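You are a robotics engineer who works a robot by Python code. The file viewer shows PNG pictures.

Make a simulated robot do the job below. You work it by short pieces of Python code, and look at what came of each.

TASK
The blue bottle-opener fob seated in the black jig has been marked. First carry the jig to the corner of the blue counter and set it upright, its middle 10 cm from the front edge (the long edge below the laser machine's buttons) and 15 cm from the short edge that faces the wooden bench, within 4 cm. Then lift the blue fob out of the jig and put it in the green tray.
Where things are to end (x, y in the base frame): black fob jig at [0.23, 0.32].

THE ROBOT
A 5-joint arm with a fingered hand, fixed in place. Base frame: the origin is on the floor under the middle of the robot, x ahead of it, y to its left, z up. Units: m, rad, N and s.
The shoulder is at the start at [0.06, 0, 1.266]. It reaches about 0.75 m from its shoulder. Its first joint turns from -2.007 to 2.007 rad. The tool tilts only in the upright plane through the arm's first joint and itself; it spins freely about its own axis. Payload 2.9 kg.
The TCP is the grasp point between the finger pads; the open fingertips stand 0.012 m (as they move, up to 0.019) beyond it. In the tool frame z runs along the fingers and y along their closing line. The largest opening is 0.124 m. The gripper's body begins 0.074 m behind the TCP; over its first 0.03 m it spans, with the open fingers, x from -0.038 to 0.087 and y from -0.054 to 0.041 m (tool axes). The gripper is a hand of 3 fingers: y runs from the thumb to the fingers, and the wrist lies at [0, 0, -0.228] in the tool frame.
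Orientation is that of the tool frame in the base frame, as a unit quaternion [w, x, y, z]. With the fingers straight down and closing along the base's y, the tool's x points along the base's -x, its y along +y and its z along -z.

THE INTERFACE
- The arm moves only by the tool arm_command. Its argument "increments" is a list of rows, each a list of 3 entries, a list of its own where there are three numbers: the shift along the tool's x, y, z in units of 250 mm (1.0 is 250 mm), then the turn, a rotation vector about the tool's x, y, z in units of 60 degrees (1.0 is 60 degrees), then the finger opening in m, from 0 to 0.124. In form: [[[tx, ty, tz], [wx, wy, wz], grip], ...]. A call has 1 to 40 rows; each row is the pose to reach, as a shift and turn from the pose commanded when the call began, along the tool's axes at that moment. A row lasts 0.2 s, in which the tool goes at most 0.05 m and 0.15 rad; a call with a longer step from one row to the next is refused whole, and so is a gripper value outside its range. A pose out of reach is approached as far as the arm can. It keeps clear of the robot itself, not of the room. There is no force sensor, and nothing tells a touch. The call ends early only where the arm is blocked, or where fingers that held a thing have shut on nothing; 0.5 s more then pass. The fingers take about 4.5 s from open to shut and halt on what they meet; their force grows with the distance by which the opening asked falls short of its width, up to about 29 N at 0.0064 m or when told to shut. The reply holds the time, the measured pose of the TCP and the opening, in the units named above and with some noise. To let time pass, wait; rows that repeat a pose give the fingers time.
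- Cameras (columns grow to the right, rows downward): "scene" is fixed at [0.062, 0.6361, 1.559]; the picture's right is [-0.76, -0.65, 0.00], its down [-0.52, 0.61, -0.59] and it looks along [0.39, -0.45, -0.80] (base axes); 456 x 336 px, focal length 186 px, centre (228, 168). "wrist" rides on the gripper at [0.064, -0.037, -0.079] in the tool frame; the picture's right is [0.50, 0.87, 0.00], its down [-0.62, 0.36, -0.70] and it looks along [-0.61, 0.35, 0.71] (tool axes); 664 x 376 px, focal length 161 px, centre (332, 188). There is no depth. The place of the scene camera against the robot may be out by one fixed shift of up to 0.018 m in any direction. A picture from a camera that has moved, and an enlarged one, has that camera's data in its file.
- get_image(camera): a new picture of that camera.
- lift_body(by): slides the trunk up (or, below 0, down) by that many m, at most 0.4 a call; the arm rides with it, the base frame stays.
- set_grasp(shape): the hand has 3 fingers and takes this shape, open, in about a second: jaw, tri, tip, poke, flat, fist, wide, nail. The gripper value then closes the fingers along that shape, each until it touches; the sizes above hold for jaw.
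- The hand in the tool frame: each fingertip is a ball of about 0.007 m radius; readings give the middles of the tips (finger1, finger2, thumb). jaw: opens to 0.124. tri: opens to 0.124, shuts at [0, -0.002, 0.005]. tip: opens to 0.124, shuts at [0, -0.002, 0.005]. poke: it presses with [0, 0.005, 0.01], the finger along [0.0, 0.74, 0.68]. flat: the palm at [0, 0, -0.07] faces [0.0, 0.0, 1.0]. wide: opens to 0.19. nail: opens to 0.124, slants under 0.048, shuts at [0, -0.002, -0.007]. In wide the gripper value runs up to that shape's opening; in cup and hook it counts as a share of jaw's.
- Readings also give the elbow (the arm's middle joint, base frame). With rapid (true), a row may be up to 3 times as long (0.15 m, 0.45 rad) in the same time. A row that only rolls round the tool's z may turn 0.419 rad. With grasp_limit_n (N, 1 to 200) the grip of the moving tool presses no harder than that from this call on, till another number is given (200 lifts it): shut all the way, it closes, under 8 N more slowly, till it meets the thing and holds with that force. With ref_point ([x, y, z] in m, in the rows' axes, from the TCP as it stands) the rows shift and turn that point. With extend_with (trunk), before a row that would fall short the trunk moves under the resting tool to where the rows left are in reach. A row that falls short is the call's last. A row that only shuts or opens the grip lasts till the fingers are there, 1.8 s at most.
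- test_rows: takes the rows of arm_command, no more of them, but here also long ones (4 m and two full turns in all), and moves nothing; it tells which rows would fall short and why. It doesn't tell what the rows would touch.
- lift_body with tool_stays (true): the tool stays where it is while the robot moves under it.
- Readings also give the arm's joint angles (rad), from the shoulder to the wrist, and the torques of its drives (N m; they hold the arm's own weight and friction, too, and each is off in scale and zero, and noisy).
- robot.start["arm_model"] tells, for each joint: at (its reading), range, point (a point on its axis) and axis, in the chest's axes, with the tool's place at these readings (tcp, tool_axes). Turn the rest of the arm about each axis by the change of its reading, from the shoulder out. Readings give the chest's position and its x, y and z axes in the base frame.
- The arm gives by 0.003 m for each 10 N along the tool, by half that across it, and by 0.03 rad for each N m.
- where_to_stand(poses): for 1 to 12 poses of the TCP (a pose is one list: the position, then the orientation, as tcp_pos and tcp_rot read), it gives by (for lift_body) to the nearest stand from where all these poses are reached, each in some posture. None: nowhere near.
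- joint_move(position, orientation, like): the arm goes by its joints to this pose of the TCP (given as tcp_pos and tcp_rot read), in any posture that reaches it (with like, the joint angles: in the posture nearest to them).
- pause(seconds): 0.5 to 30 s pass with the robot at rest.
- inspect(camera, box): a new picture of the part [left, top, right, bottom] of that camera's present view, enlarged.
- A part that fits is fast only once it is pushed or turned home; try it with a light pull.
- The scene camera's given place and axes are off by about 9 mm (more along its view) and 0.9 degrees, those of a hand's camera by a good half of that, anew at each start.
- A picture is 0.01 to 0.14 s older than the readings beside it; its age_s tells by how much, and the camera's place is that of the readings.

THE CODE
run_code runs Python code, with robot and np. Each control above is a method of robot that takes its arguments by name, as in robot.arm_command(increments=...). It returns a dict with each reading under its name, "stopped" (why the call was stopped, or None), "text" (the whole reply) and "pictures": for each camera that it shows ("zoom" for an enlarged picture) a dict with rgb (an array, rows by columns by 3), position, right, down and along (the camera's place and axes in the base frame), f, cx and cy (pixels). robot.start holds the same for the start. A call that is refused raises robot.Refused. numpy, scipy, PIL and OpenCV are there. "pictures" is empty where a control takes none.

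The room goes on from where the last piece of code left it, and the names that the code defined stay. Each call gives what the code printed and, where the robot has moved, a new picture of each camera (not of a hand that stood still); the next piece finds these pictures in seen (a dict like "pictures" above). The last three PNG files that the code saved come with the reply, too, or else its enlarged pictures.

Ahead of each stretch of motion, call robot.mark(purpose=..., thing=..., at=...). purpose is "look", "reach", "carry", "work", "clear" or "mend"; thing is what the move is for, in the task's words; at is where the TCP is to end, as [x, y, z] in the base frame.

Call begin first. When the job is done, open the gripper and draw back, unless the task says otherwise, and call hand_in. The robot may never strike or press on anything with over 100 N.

Request:
begin()

```text
The code runs in /workdir/runs/start0.
clock: 0.0
tcp_pos: [0.3315, 0.0306, 1.1654]
tcp_rot: [0.0, -0.001, 1.0, -0.001]
opening: 0.124
shape: jaw
fingertips: [[0.0592, 0.0332, 0.0047], [-0.0589, 0.0343, 0.0049], [0.0001, -0.0687, 0.0055]]
joint angles: [-0.108, 0.232, 0.0, 2.192, 0.0, 0.717, -1.463]
joint torques: [-0.06, -4.29, 0.19, -2.85, 0.01, 0.02, 0.0]
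elbow: [0.1589, 0.0115, 1.5428]
trunk travel left (down, up): [-0.807, 0.183]
chest position: [-0.0004, 0.002, 1.2657]
chest axes: [[1.0, 0.0004, -0.0001], [-0.0004, 1.0, -0.0012], [0.0001, 0.0012, 1.0]]
at 0 s; pictures: scene, wrist
```

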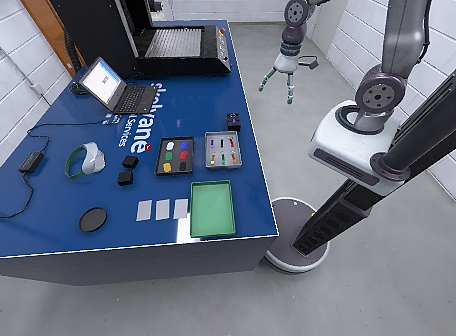

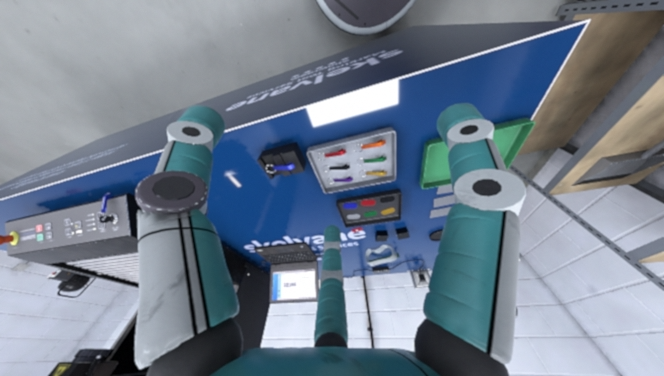

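```python
from PIL import Image
s=robot.start
print({k:v for k,v in s.items() if k not in('pictures','text')})
for c,p in s['pictures'].items():
    print(c,{k:v for k,v in p.items() if k!='rgb'})
def save(p,name,sc=1):
    im=Image.fromarray(np.asarray(p['rgb']).astype(np.uint8))
    if sc!=1: im=im.resize((int(im.width*sc),int(im.height*sc)),Image.LANCZOS)
    im.save(name)
save(s['pictures']['scene'],'a.png',3)
z1=robot.inspect(camera='scene',box=[205,95,265,140])['pictures']['zoom']
z2=robot.inspect(camera='wrist',box=[240,130,330,190])['pictures']['zoom']
print({k:v for k,v in z1.items() if k!='rgb'},z1['rgb'].shape)
print({k:v for k,v in z2.items() if k!='rgb'},z2['rgb'].shape)
save(z1,'b.png',2);save(z2,'c.png',2)
```

```text
{'stopped': None, 'clock': 0.0, 'tcp_pos': [0.3315, 0.0306, 1.1654], 'tcp_rot': [0.0, -0.001, 1.0, -0.001], 'opening': 0.124, 'shape': 'jaw', 'fingertips': [[0.0592, 0.0332, 0.0047], [-0.0589, 0.0343, 0.0049], [0.0001, -0.0687, 0.0055]], 'joint angles': [-0.108, 0.232, 0.0, 2.192, 0.0, 0.717, -1.463], 'joint torques': [-0.06, -4.29, 0.19, -2.85, 0.01, 0.02, 0.0], 'elbow': [0.1589, 0.0115, 1.5428], 'trunk travel left (down, up)': [-0.807, 0.183], 'chest position': [-0.0004, 0.002, 1.2657], 'chest axes': [[1.0, 0.0004, -0.0001], [-0.0004, 1.0, -0.0012], [0.0001, 0.0012, 1.0]], 'arm_model': {'at': [-0.10804, 0.23283, 0.0, 2.19196, 0.0, 0.71681, -1.46328], 'range': [[-1.95477, 1.95477], [-0.31416, 2.70526], [0.0, 0.0], [0.03491, 2.56563], [0.0, 0.0], [-2.00713, 2.00713], [-3.00197, 3.00197]], 'point': [[0.0598, -0.0014, -0.0999], [0.0598, -0.0016, 0.0001], [0.08, 0.0005, 0.0859], [0.159, 0.0088, 0.2784], [0.231, 0.0167, 0.2455], [0.3315, 0.0277, 0.1296], [0.3315, 0.0278, 0.0596]], 'axis': [[0.0001, 0.0012, -1.0], [-0.1078, 0.9942, 0.0012], [0.0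, 0.0, 0.0], [-0.1078, 0.9942, 0.0012], [0.0, 0.0, 0.0], [-0.1078, 0.9942, 0.0012], [0.0002, 0.0012, -1.0]], 'slides': [False, False, False, False, False, False, False], 'tcp': [0.3316, 0.028, -0.0986], 'tool_axes': [[-1.0, -0.0004, -0.0002], [-0.0004, 1.0, 0.0012], [0.0002, 0.0012, -1.0]]}}
scene {'position': array([0.062 , 0.6361, 1.559 ]), 'right': array([-0.7579, -0.6524,  0.    ]), 'down': array([-0.5245,  0.6092, -0.5948]), 'along': array([ 0.388 , -0.4508, -0.8039]), 'f': 185.9, 'cx': 228.0, 'cy': 168.0, 'age_s': 0.074}
wrist {'position': array([ 0.2685, -0.0041,  1.2457]), 'right': array([-0.4996,  0.8663, -0.0009]), 'down': array([0.618 , 0.3572, 0.7003]), 'along': array([ 0.607 ,  0.3493, -0.7138]), 'f': 161.2, 'cx': 332.0, 'cy': 188.0, 'age_s': 0.095}
{'position': array([0.062 , 0.6361, 1.559 ]), 'right': array([-0.7579, -0.6524,  0.    ]), 'down': array([-0.5245,  0.6092, -0.5948]), 'along': array([ 0.388 , -0.4508, -0.8039]), 'f': 1387.9, 'cx': 175.7, 'cy': 545.1, 'age_s': 0.074} (336, 456, 3)
{'position': array([ 0.2685, -0.0041,  1.2457]), 'right': array([-0.4996,  0.8663, -0.0009]), 'down': array([0.618 , 0.3572, 0.7003]), 'along': array([ 0.607 ,  0.3493, -0.7138]), 'f': 1010.0, 'cx': 626.5, 'cy': 363.5, 'age_s': 0.095} (376, 664, 3)
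at 0 s; pictures: a.png, b.png, c.png
```

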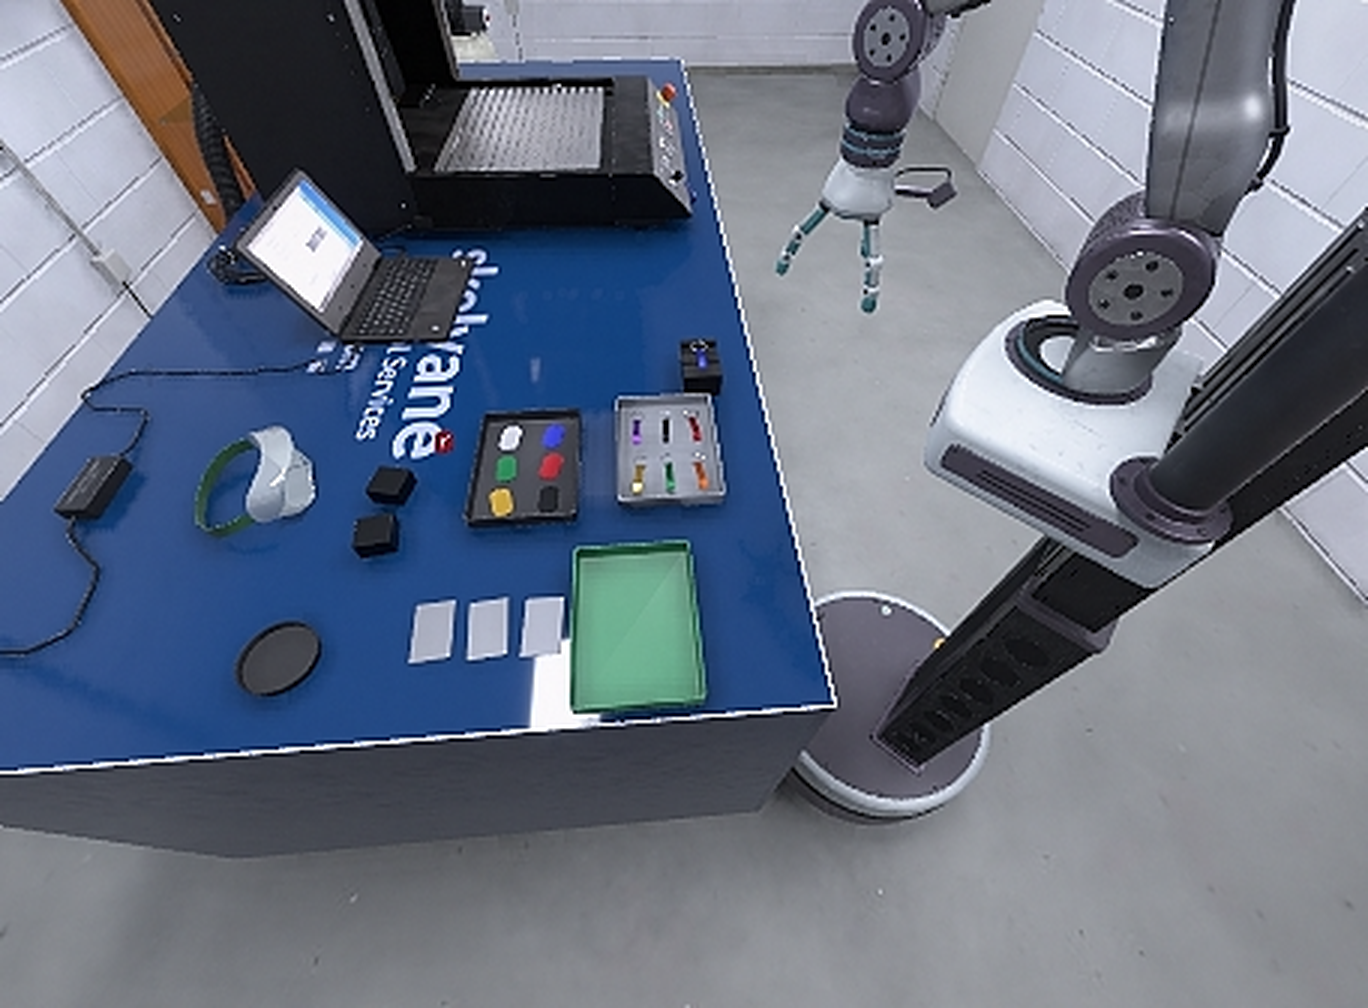

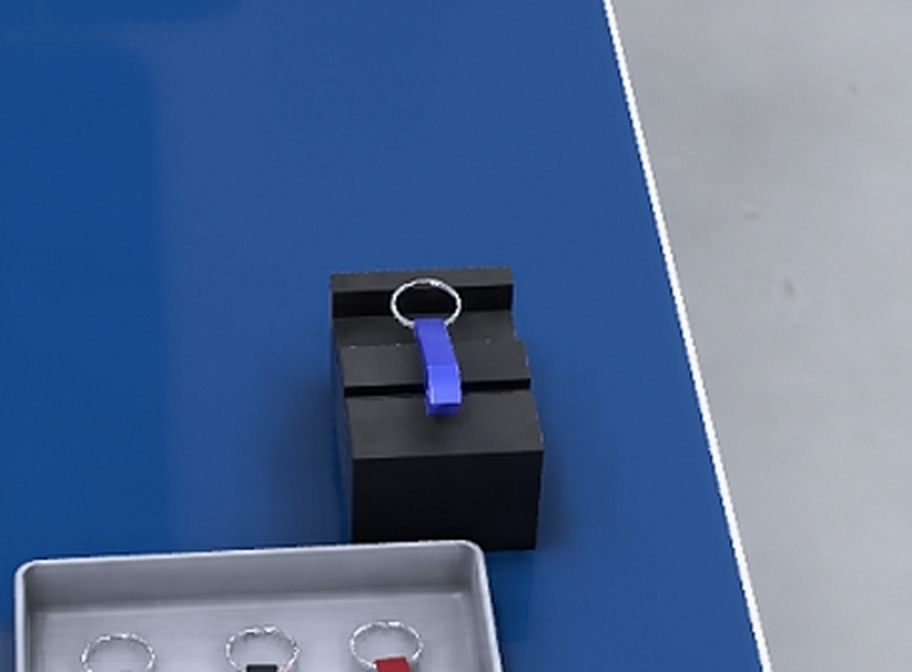

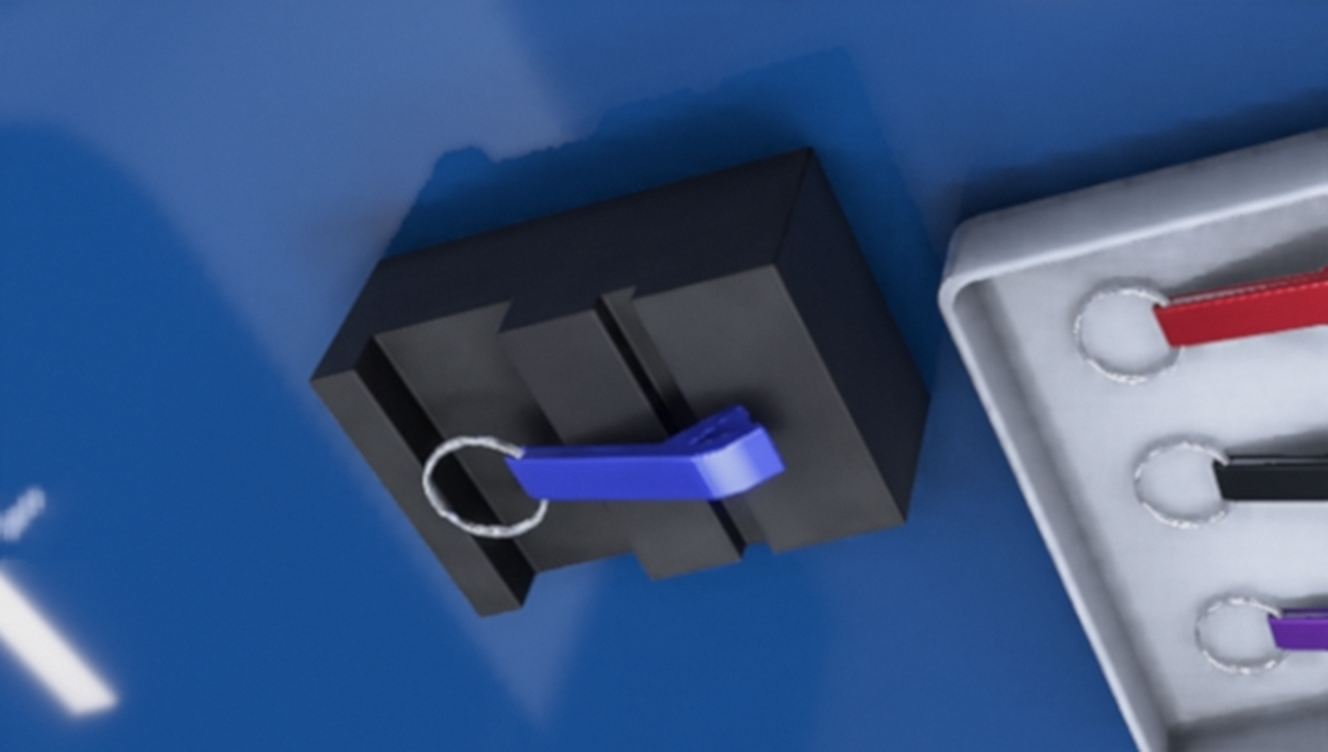

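```python
def ray(p,u,v):
    d=p['along']+p['right']*(u-p['cx'])/p['f']+p['down']*(v-p['cy'])/p['f']
    return np.array(p['position']),d/np.linalg.norm(d)
def tri(*rs):
    A=np.zeros((3,3));b=np.zeros(3)
    for o,d in rs:
        M=np.eye(3)-np.outer(d,d);A+=M;b+=M@o
    x=np.linalg.solve(A,b)
    return x,[float(np.linalg.norm(np.cross(x-o,d))) for o,d in rs]
def onz(p,u,v,z):
    o,d=ray(p,u,v);return o+d*(z-o[2])/d[2]
def proj(p,x):
    d=np.array(x)-p['position'];w=d@p['along']
    return np.array([p['cx']+p['f']*(d@p['right'])/w,p['cy']+p['f']*(d@p['down'])/w])
np.set_printoptions(precision=4,suppress=True)
pairs={'top near front':((543,450),(775,264)),'top near back':((353,459),(905,521)),'bot near front':((536,548),(811,148)),
'top far front':((512,266),(311,379)),'top far back':((331,274),(483,617)),'ring':((426,303),(486,486))}
for k,(a,b) in pairs.items():
    print(k,tri(ray(z1,a[0]/2,a[1]/2),ray(z2,b[0]/2,b[1]/2)))
S=s['pictures']['scene'];W=s['pictures']['wrist']
print('corner',tri(ray(S,835/3,706/3),ray(W,588,21)))
z3=robot.inspect(camera='scene',box=[180,165,292,248])['pictures']['zoom']
z4=robot.inspect(camera='wrist',box=[400,0,664,200])['pictures']['zoom']
save(z3,'a.png',2);save(z4,'b.png',2);save(W,'c.png',2)
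```

```text
top near front (array([0.4992, 0.0201, 0.9105]), [0.005752969583827029, 0.005752969583827291])
top near back (array([0.5467, 0.0667, 0.9092]), [0.006306386061510288, 0.006306386061510183])
bot near front (array([0.4991, 0.0202, 0.8657]), [0.0055600059665165775, 0.005560005966516561])
top far front (array([ 0.5716, -0.0518,  0.9101]), [0.00593627320815163, 0.005936273208151436])
top far back (array([ 0.6198, -0.0049,  0.9088]), [0.006363217211752225, 0.006363217211752308])
ring (array([ 0.5814, -0.014 ,  0.9102]), [0.006303759875636483, 0.006303759875636484])
corner (array([0.0533, 0.3566, 0.8633]), [0.004201827453823486, 0.004201827453823468])
at 0 s; pictures: a.png, b.png, c.png
```

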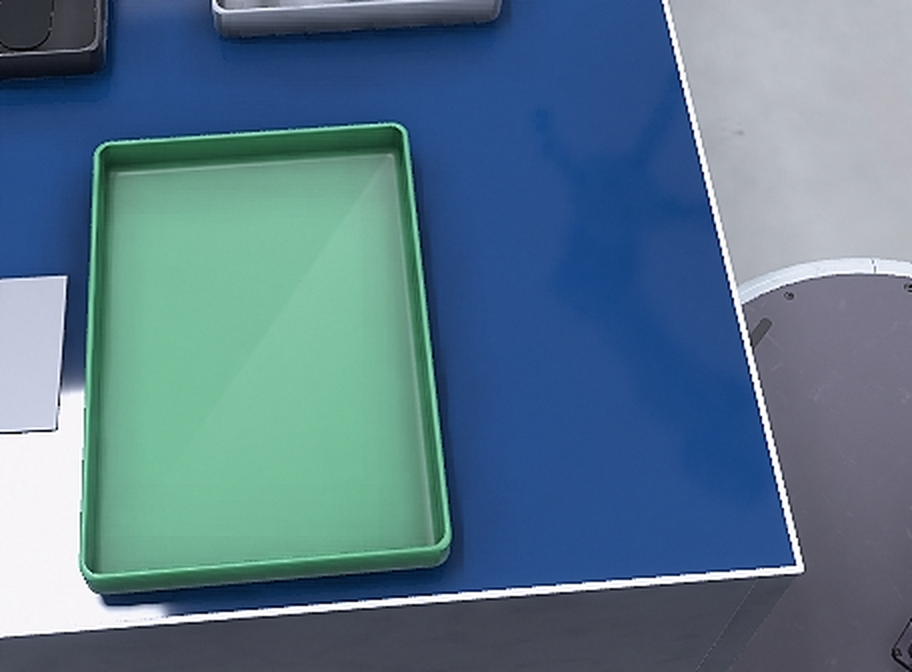

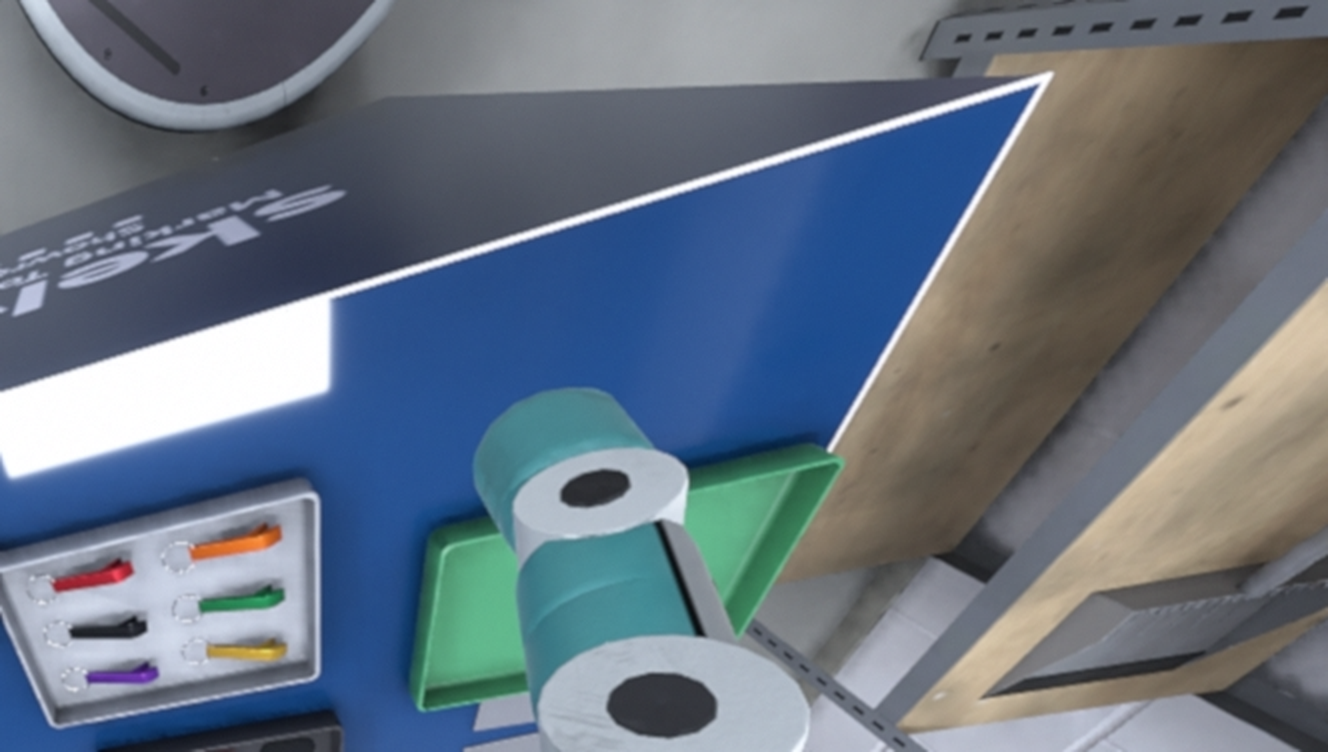

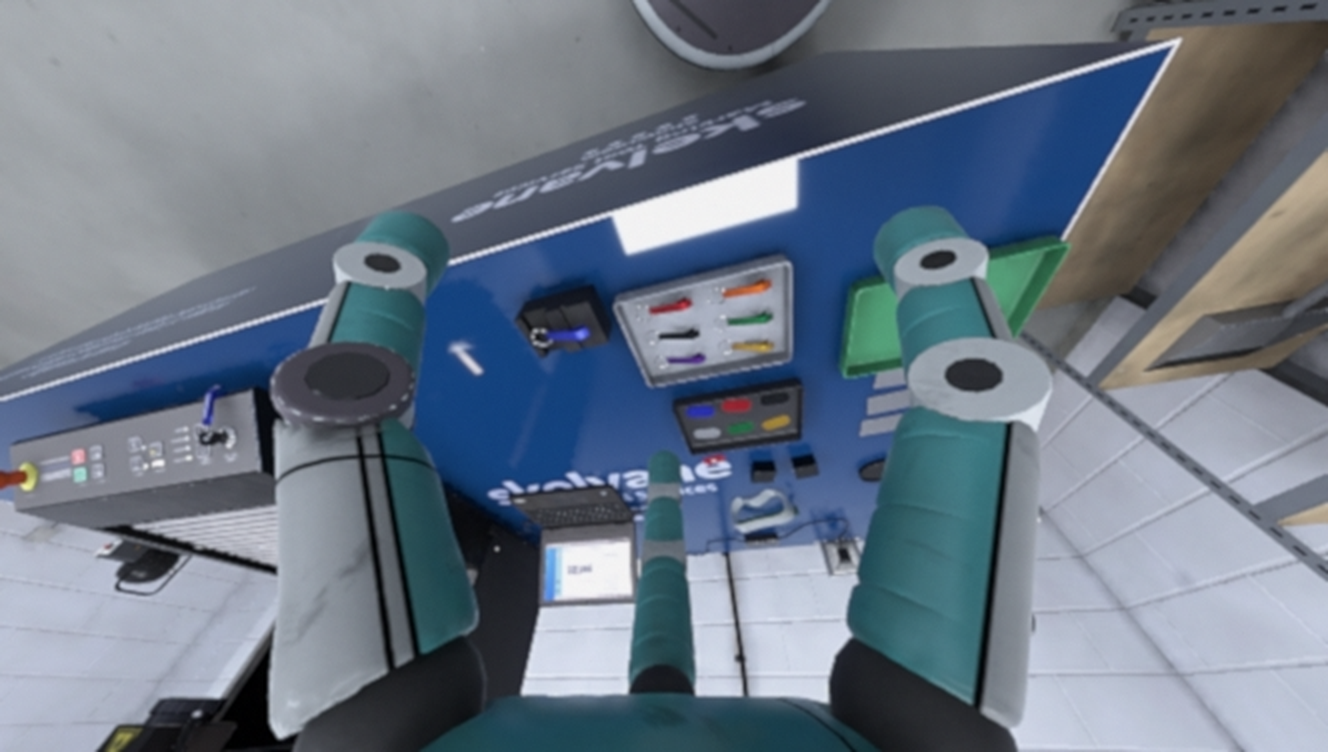

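```python
from scipy.spatial.transform import Rotation as Rot
def Rq(q): return Rot.from_quat([q[1],q[2],q[3],q[0]])
def qR(R):
    q=R.as_quat();return [q[3],q[0],q[1],q[2]]
R0=Rot.from_matrix(np.diag([-1.,1,-1]))
def Ryaw(deg): return Rot.from_euler('z',deg,degrees=True)*R0
print('corner',tri(ray(z3,803/2,571/2),ray(z4,1053/2,72/2)))
print('tray c near front',tri(ray(z3,449/2,551/2),ray(z4,842/2,459/2)))
print('tray c far front',tri(ray(z3,405/2,126/2),ray(z4,432/2,535/2)))
print('tray c far back',tri(ray(z3,97/2,145/2),ray(z4,416/2,709/2)))
for nm,p,uv in [('corner',z4,(1053/2,72/2)),('front',z4,(330/2,291/2)),('short',z4,(834/2,452/2)),('front2',W,(150,152.5)),('sc corner',z3,(803/2,571/2)),('sc front',z3,(668/2,0)),('sc short',z3,(300/2,612/2))]:
    print(nm,onz(p,*uv,0.865))
q=qR(Ryaw(-45))
poses=[[0.565,0.005,0.885]+q,[0.565,0.005,0.99]+q,[0.23,0.32,0.885]+q,[0.23,0.32,1.0]+q,[0.33,0.45,0.88]+q,[0.33,0.45,1.0]+q]
print(robot.where_to_stand(poses=poses)['text'])
z5=robot.inspect(camera='wrist',box=[295,115,415,200])['pictures']['zoom']
z6=robot.inspect(camera='scene',box=[150,110,250,185])['pictures']['zoom']
z7=robot.inspect(camera='scene',box=[245,40,335,110])['pictures']['zoom']
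save(z5,'a.png',2);save(z6,'b.png',2);save(z7,'c.png',2)
```

```text
corner (array([0.0512, 0.3564, 0.8646]), [0.004405915068555763, 0.004405915068555705])
tray c near front (array([0.1742, 0.4607, 0.8871]), [0.004249863993632815, 0.004249863993632896])
tray c far front (array([0.3325, 0.3011, 0.879 ]), [0.007408315482703809, 0.007408315482703807])
tray c far back (array([0.4439, 0.4201, 0.8865]), [0.007164606749366999, 0.007164606749366966])
corner [0.047 0.355 0.865]
front [0.261  0.1432 0.865 ]
short [0.1649 0.4778 0.865 ]
front2 [ 0.723  -0.3147  0.865 ]
sc corner [0.0552 0.3585 0.865 ]
sc front [0.2866 0.1289 0.865 ]
sc short [0.2154 0.52   0.865 ]
by: None
at 0 s; pictures: scene, wrist, a.png, b.png, c.png
```

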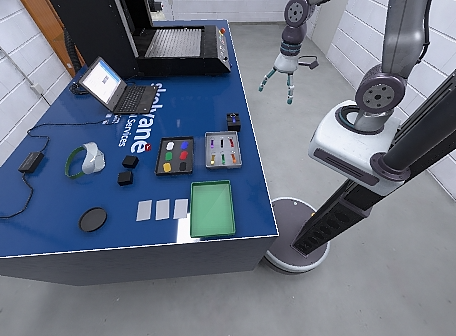

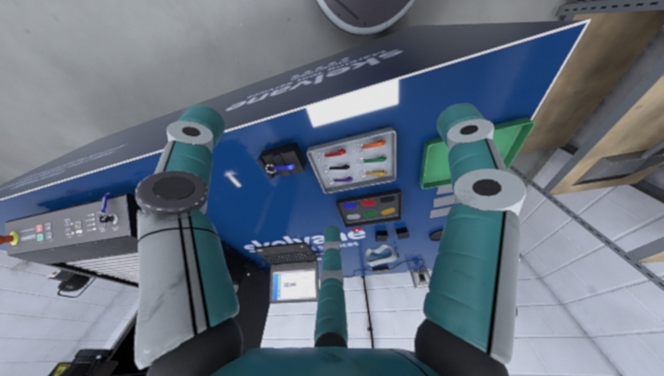

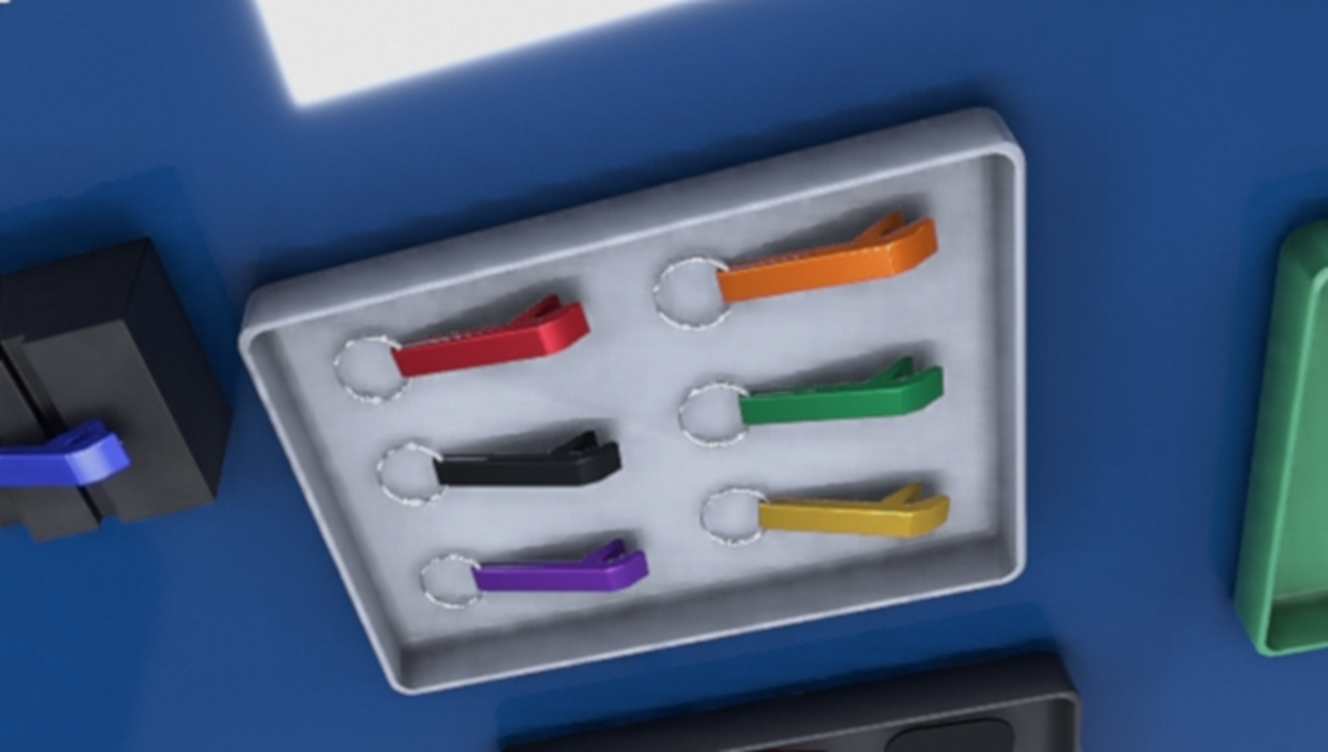

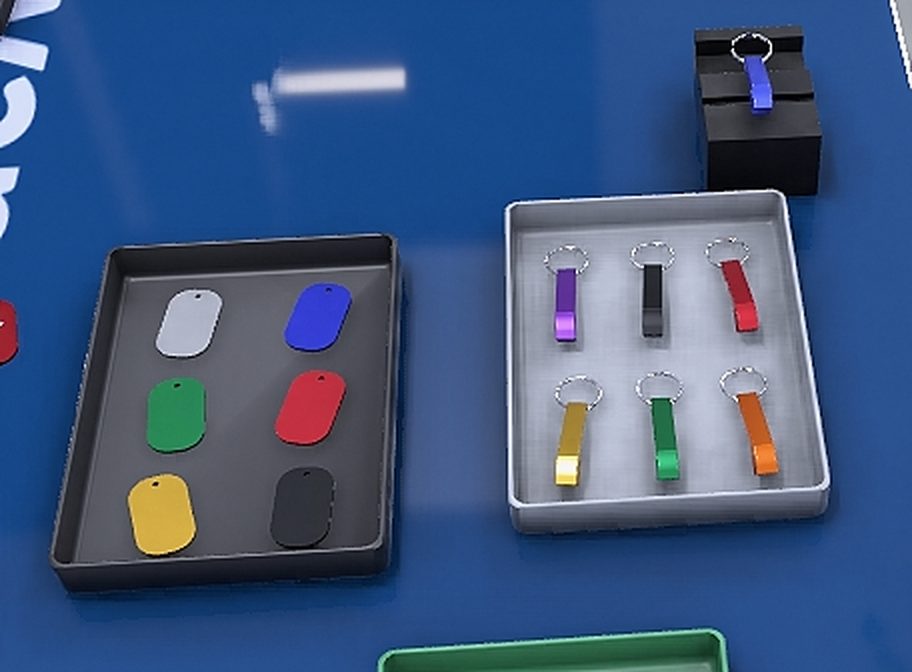

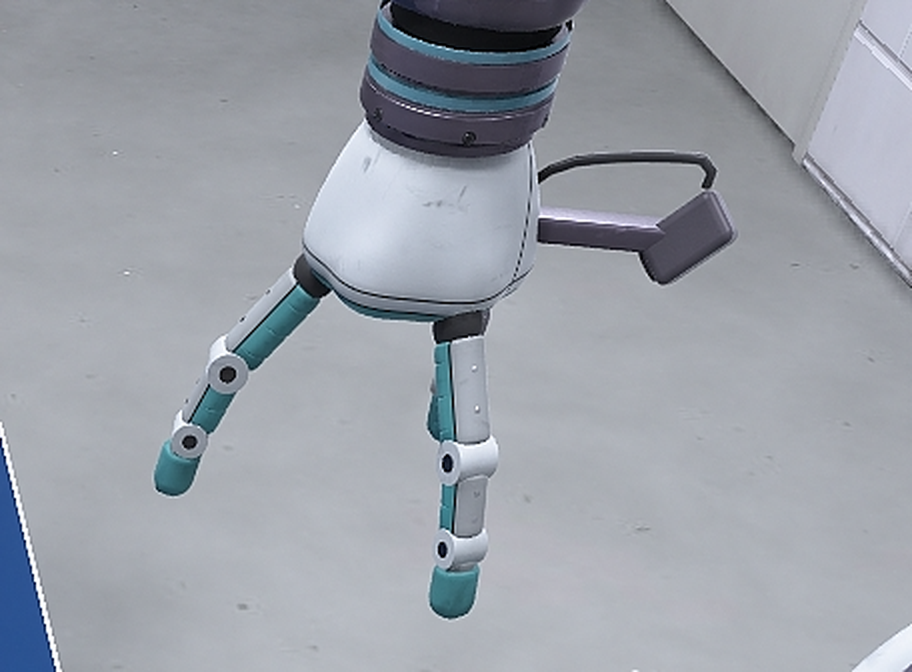

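```python
for P in [[[0.562,0.005,0.885]],[[0.562,0.005,0.885],[0.562,0.005,0.98]],[[0.562,0.005,0.885],[0.562,0.005,0.98],[0.23,0.32,0.885],[0.23,0.32,1.0],[0.32,0.41,0.88],[0.32,0.41,1.0]]]:
    print(robot.where_to_stand(poses=[p+q for p in P])['text'])
# finger tips seen by the scene camera
tcp=np.array(s['tcp_pos']);R=Rq(s['tcp_rot'])
for t in s['fingertips']:
    x=tcp+R.apply(t);print(x,proj(z7,x)*2,proj(W,x)*2)
print('chest front corner',onz(S,925/3,465/3,1.10),onz(S,925/3,465/3,1.07))
print('silver tray',tri(ray(z6,783/2,192/2),ray(z5,243/2,340/2)),tri(ray(z6,826/2,491/2),ray(z5,1020/2,148/2)),tri(ray(z6,511/2,504/2),ray(z5,1020/2,578/2)),tri(ray(z6,507/2,204/2),ray(z5,398/2,691/2)))
zf1=robot.inspect(camera='wrist',box=[150,90,250,160])['pictures']['zoom']
zf2=robot.inspect(camera='wrist',box=[414,90,514,160])['pictures']['zoom']
zf3=robot.inspect(camera='wrist',box=[282,210,382,280])['pictures']['zoom']
save(zf1,'a.png');save(zf2,'b.png');save(zf3,'c.png')
for z,t in zip((zf2,zf3,zf1),s['fingertips']): print(proj(z,tcp+R.apply(t)),z['f'])
```

```text
by: None
by: None
by: None
[0.2722 0.0637 1.1606] [439.8073 628.3578] [875.7679 253.0204]
[0.3903 0.065  1.1604] [173.8782 512.6355] [662.1299 457.6637]
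[ 0.3315 -0.0381  1.16  ] [437.2298 458.5101] [439.7591 253.7833]
chest front corner [0.1205 0.1693 1.1   ] [0.1243 0.1387 1.07  ]
silver tray (array([0.5003, 0.0541, 0.8908]), [0.004746808108281331, 0.004746808108281286]) (array([0.346 , 0.2075, 0.8892]), [0.004915819819104482, 0.004915819819104496]) (array([0.4578, 0.3191, 0.8902]), [0.006922460437607125, 0.006922460437607058]) (array([0.6152, 0.1652, 0.8865]), [0.007250298702412646, 0.0072502987024125])
[191.6337 196.1784] 865.7
[326.9785 101.0812] 865.7
[438.8741 198.2269] 865.7
at 0 s; pictures: scene, wrist, a.png, b.png, c.png
```

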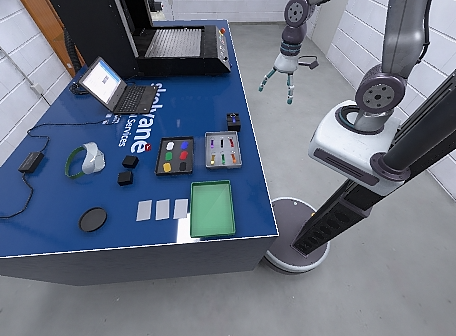

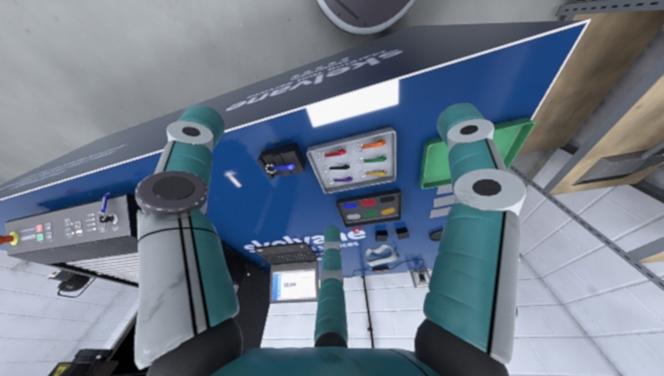

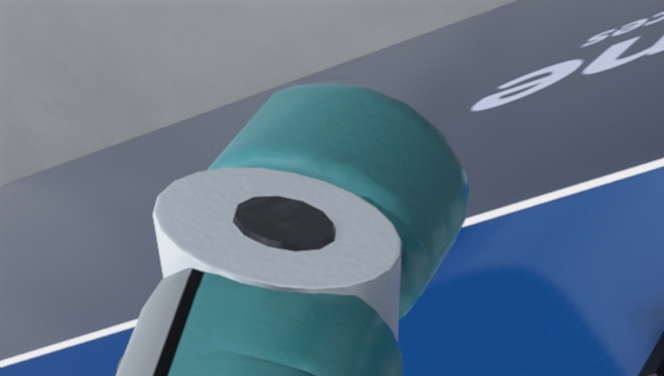

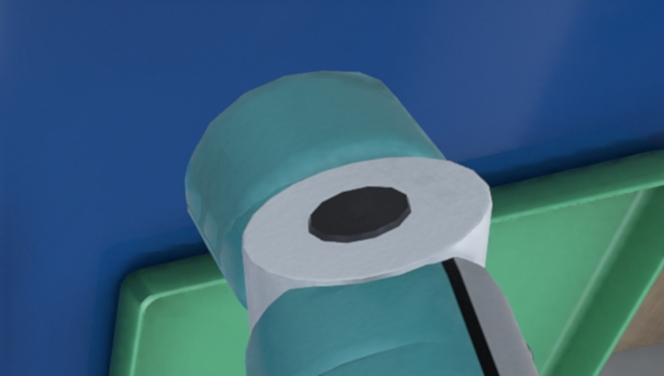

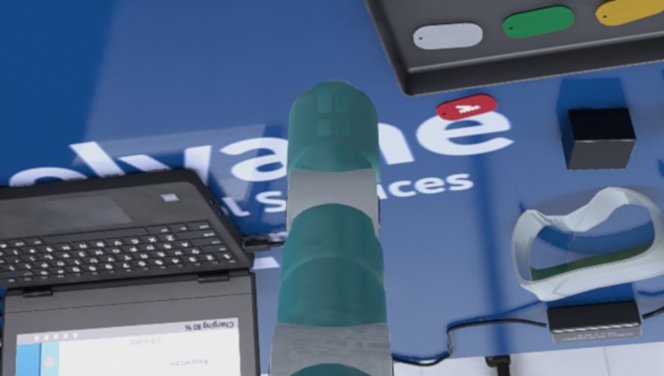

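```python
for p in [[0.33,0.03,1.165],[0.23,0.32,0.885],[0.45,0.005,0.885],[0.5,0.005,0.885],[0.53,0.005,0.885],[0.545,0.005,0.885],[0.555,0.005,0.885]]:
    print(p,robot.where_to_stand(poses=[p+[float(a) for a in q]])['text'])
cmdP=np.array(s['tcp_pos']);cmdR=Rq(s['tcp_rot'])
def row(p,R,g):
    return [list(map(float,cmdR.inv().apply(np.array(p)-cmdP)/0.25)),list(map(float,(cmdR.inv()*R).as_rotvec()/np.radians(60))),float(g)]
for P in [[[0.562,0.005,0.98],[0.562,0.005,0.885]],[[0.562,0.005,1.08],[0.562,0.005,0.985]]]:
    print(robot.test_rows(increments=[row(p,Ryaw(-45),0.124) for p in P])['text'])
```

```text
[0.33, 0.03, 1.165] by: 0.0
[0.23, 0.32, 0.885] by: 0.0
[0.45, 0.005, 0.885] by: 0.0
[0.5, 0.005, 0.885] by: -0.1
[0.53, 0.005, 0.885] by: -0.1
[0.545, 0.005, 0.885] by: -0.1
[0.555, 0.005, 0.885] by: -0.1
every row is in reach
fingertips at the last pose, as now bent (base frame): [[0.545, 0.07, 0.882], [0.628, -0.013, 0.881], [0.513, -0.044, 0.881]]
every row is in reach
fingertips at the last pose, as now bent (base frame): [[0.545, 0.07, 0.982], [0.628, -0.014, 0.981], [0.513, -0.045, 0.981]]
at 0 s; pictures: scene, wrist
```

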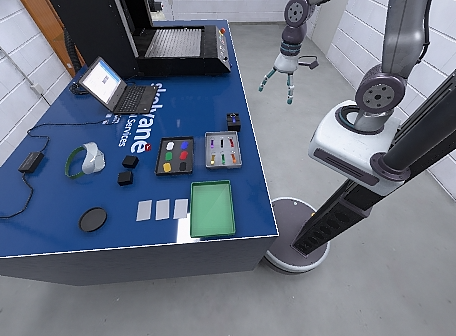

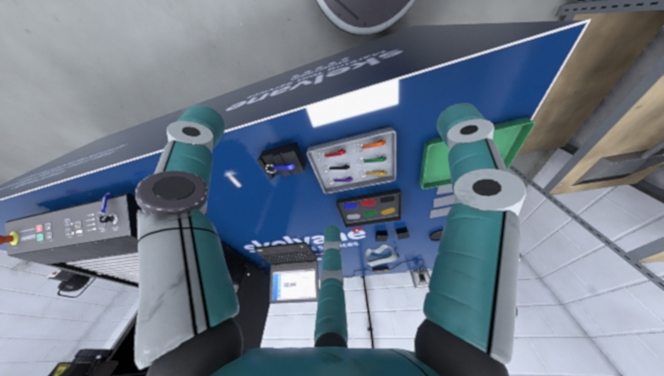

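```python
def zoomat(cam,base,x,hw,hh=None):
    c=proj(base,x);H,Wd=base['rgb'].shape[:2]
    if hh is None: hh=hw*H/Wd
    l=int(np.clip(c[0]-hw,0,Wd-2*hw));t=int(np.clip(c[1]-hh,0,H-2*hh))
    return robot.inspect(camera=cam,box=[l,t,int(l+2*hw),int(t+2*hh)])['pictures']['zoom']
views=[]
def scan():
    r=robot.get_image(camera='wrist');w=r['pictures']['wrist']
    tiles=[]
    for t in (0,94,188):
        for l in (0,166,332,498):
            tiles.append(robot.inspect(camera='wrist',box=[l,t,l+166,t+94])['pictures']['zoom'])
    views.append(dict(r=r,w=w,tiles=tiles));return w
def show(r): print({k:r.get(k) for k in ('stopped','clock','tcp_pos','tcp_rot','opening','fingertips','joint angles','joint torques','chest position')})
scan();print(views[0]['r'].keys())
robot.mark(purpose='reach',thing='black fob jig',at=[0.3315,0.0306,1.065])
r=robot.lift_body(by=-0.1);show(r)
w1=scan()
j1=zoomat('wrist',w1,[0.56,0.007,0.895],56);save(j1,'a.png',2)
t1=zoomat('wrist',w1,[0.47,0.18,0.88],75);save(t1,'b.png',2)
```

```text
dict_keys(['stopped', 'text', 'taken', 'pictures'])
{'stopped': None, 'clock': 1.8, 'tcp_pos': [0.3312, 0.0308, 1.067], 'tcp_rot': [0.0, -0.001, 1.0, -0.001], 'opening': 0.124, 'fingertips': [[0.0592, 0.0332, 0.0047], [-0.0589, 0.0343, 0.0049], [0.0001, -0.0687, 0.0055]], 'joint angles': [-0.106, 0.23, 0.0, 2.192, 0.0, 0.717, -1.464], 'joint torques': [-0.13, -3.91, 0.03, -2.45, -0.03, -0.07, 0.04], 'chest position': [0.0002, 0.0001, 1.1671]}
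at 2 s; pictures: scene, wrist, a.png, b.png
```

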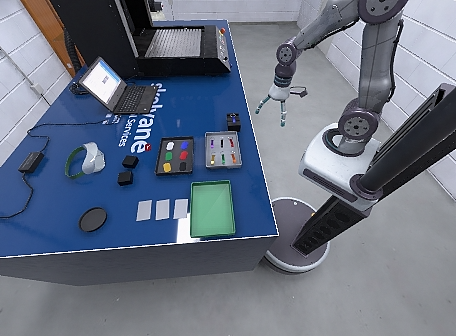

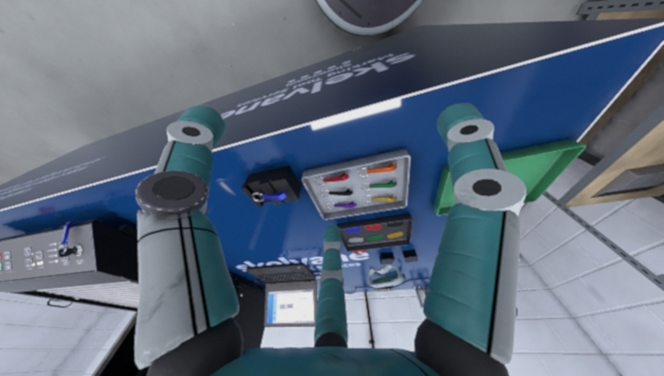

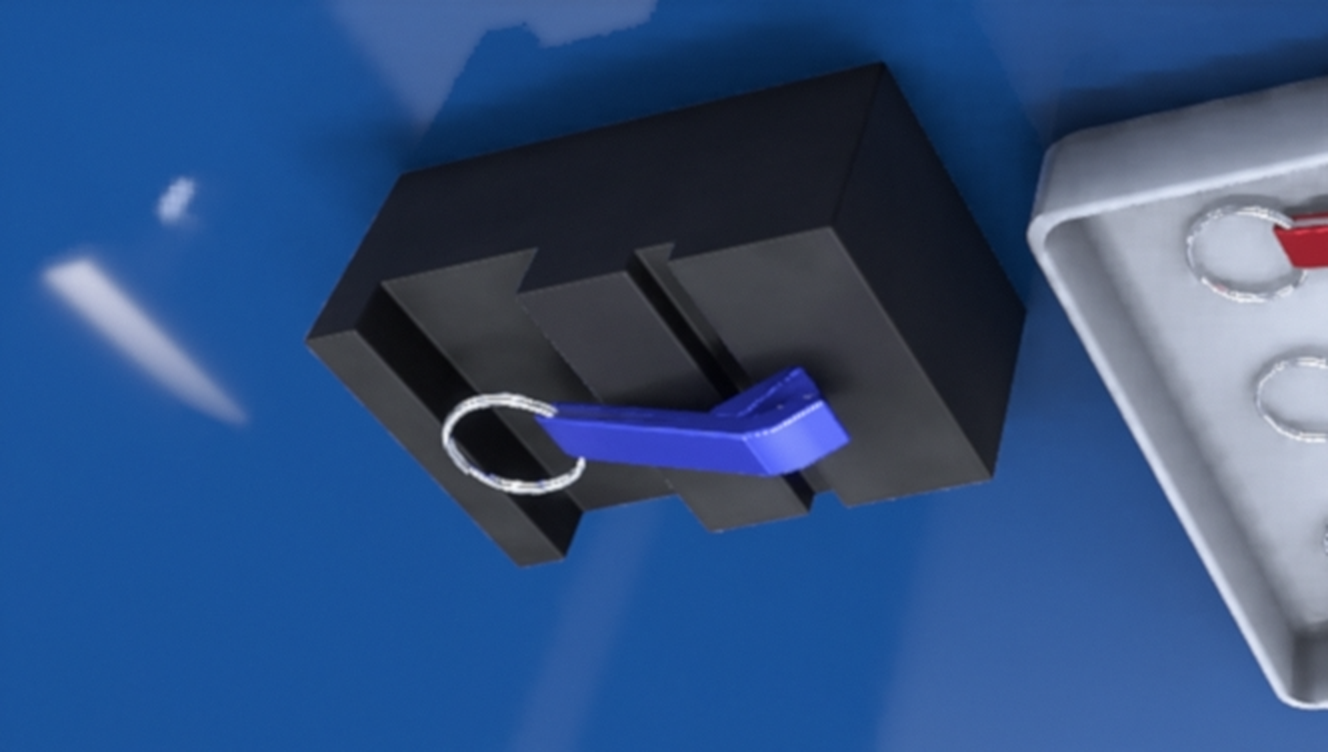

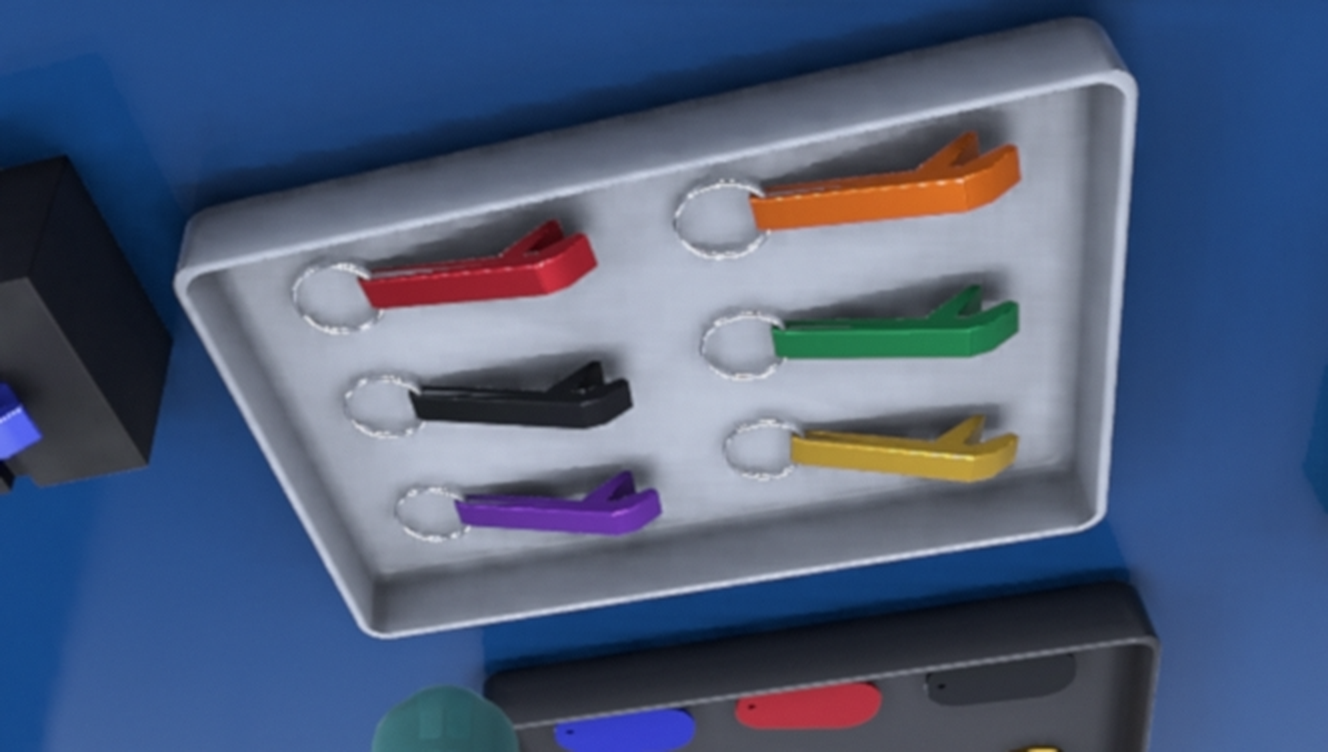

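```python
obs={} # name -> list of (pic,u,v)
def add(p,d,sc=2):
    for k,(u,v) in d.items(): obs.setdefault(k,[]).append((p,u/sc,v/sc))
add(z2,dict(TNF=(775,264),TNB=(905,521),BNF=(811,148),TFF=(311,379),TFB=(483,617),BFF=(379,261),BNB=(930,397),ring=(486,486),MF=(498,333),MB=(652,579),rr=(1130,333),rk=(1184,484),rp=(1243,635)))
add(j1,dict(TNF=(832,227),TNB=(992,478),BNF=(883,62),TFF=(305,341),TFB=(522,568),BFF=(401,176),BNB=(1025,310),ring=(515,444),MF=(518,294),MB=(711,532),rr=(1250,254)))
add(z5,dict(ro=(695,293),rg=(716,414),ry=(735,516)))
add(t1,dict(rk=(386,406),rp=(434,514),ro=(724,218),rg=(746,345),ry=(765,449)))
for k,l in obs.items(): print(k,tri(*[ray(*o) for o in l]))
```

```text
TNF (array([0.4949, 0.0194, 0.9067]), [0.0007592623829608855, 0.0007592623829609115])
TNB (array([0.5412, 0.066 , 0.9061]), [0.0006938801818109933, 0.0006938801818110818])
BNF (array([0.4968, 0.0194, 0.8587]), [0.0008026431763145819, 0.0008026431763145814])
TFF (array([ 0.5647, -0.0518,  0.9088]), [0.0007571002016718984, 0.0007571002016719065])
TFB (array([ 0.6128, -0.0049,  0.9069]), [0.0006702765448397815, 0.0006702765448397812])
BFF (array([ 0.5674, -0.0522,  0.8613]), [0.0006928883728655254, 0.0006928883728655151])
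BNB (array([0.5425, 0.0664, 0.8587]), [0.0007827939819669946, 0.0007827939819670676])
ring (array([ 0.5754, -0.0143,  0.9073]), [0.0007127285605199551, 0.0007127285605199413])
MF (array([ 0.5372, -0.0224,  0.9064]), [0.0006905108774825585, 0.0006905108774825801])
MB (array([0.5842, 0.0244, 0.9058]), [0.0005497399259925717, 0.0005497399259925096])
rr (array([0.5005, 0.0972, 0.8644]), [0.00045276903038672287, 0.0004527690303866779])
rk (array([0.5332, 0.1286, 0.8618]), [0.00045050428605671874, 0.0004505042860566926])
rp (array([0.567 , 0.164 , 0.8632]), [0.0005696922454225019, 0.0005696922454224837])
ro (array([0.4308, 0.1713, 0.8593]), [0.0003436070170271335, 0.0003436070170271225])
rg (array([0.4624, 0.2031, 0.8612]), [0.00023719874355967305, 0.00023719874355981256])
ry (array([0.4931, 0.2345, 0.8617]), [0.00020617377976754405, 0.000206173779767499])
at 2 s; pictures: none, as the robot has not moved
```

```python
from scipy.spatial.transform import Slerp
from scipy.interpolate import BSpline
last=r
cmdP=np.array(r['tcp_pos']);cmdR=Rq(r['tcp_rot']);cmdG=0.124
def ease(t): return 0.5-0.5*np.cos(np.pi*t)
def curve(pts,n):
    pts=np.array(pts,float);k=min(2,len(pts)-1)
    kn=np.r_[np.zeros(k),np.linspace(0,1,len(pts)-k+1),np.ones(k)]
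    c=BSpline(kn,pts,k)(np.linspace(0,1,600))
    L=np.r_[0,np.cumsum(np.linalg.norm(np.diff(c,axis=0),axis=1))]
    e=ease(np.arange(1,n+1)/n)
    return np.stack([np.interp(e*L[-1],L,c[:,i]) for i in range(3)],1),e
def plan(pts,R,g,n):
    P,e=curve([cmdP]+list(pts),n)
    sl=Slerp([0,1],Rot.concatenate([cmdR,R]))
    return [(p,sl(min(t,1.0)),cmdG+(g-cmdG)*t) for p,t in zip(P,e)]
def run(pl,**kw):
    global cmdP,cmdR,cmdG,last
    last=robot.arm_command(increments=[row(*x) for x in pl],**kw)
    cmdP,cmdR,cmdG=np.array(pl[-1][0]),pl[-1][1],pl[-1][2]
    show(last);print('cmd',cmdP,'err',np.array(last['tcp_pos'])-cmdP,(Rq(last['tcp_rot'])*cmdR.inv()).as_rotvec())
    return last
def test(pl): print(robot.test_rows(increments=[row(*x) for x in pl])['text'])
pl=plan([[0.51,0.018,1.05],[0.564,0.016,0.965]],Ryaw(-45),0.124,11)
test(pl)
robot.mark(purpose='reach',thing='black fob jig',at=[0.564,0.016,0.965])
run(pl)
w2=scan()
j2=zoomat('wrist',w2,[0.555,0.007,0.89],120);save(j2,'a.png',2)
save(w2,'b.png',2)
s2=zoomat('scene',S,[0.555,0.007,0.93],45);save(s2,'c.png',2)
```

```text
every row is in reach
fingertips at the last pose, as now bent (base frame): [[0.547, 0.081, 0.96], [0.63, -0.003, 0.96], [0.516, -0.034, 0.96]]
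{'stopped': None, 'clock': 5.1, 'tcp_pos': [0.5647, 0.0158, 0.9642], 'tcp_rot': [0.0, 0.385, 0.923, -0.001], 'opening': 0.124, 'fingertips': [[0.0592, 0.0332, 0.0047], [-0.0589, 0.0343, 0.0049], [0.0001, -0.0687, 0.0055]], 'joint angles': [-0.028, 1.166, 0.0, 0.81, 0.0, 1.168, -0.752], 'joint torques': [-0.11, -10.21, 0.23, -3.4, 0.01, -0.04, 0.0], 'chest position': [0.0019, 0.0018, 1.1655]}
cmd [0.564 0.016 0.965] err [ 0.0007 -0.0002 -0.0008] [-0.0018  0.0008 -0.005 ]
at 5 s; pictures: scene, wrist, a.png, b.png, c.png
```

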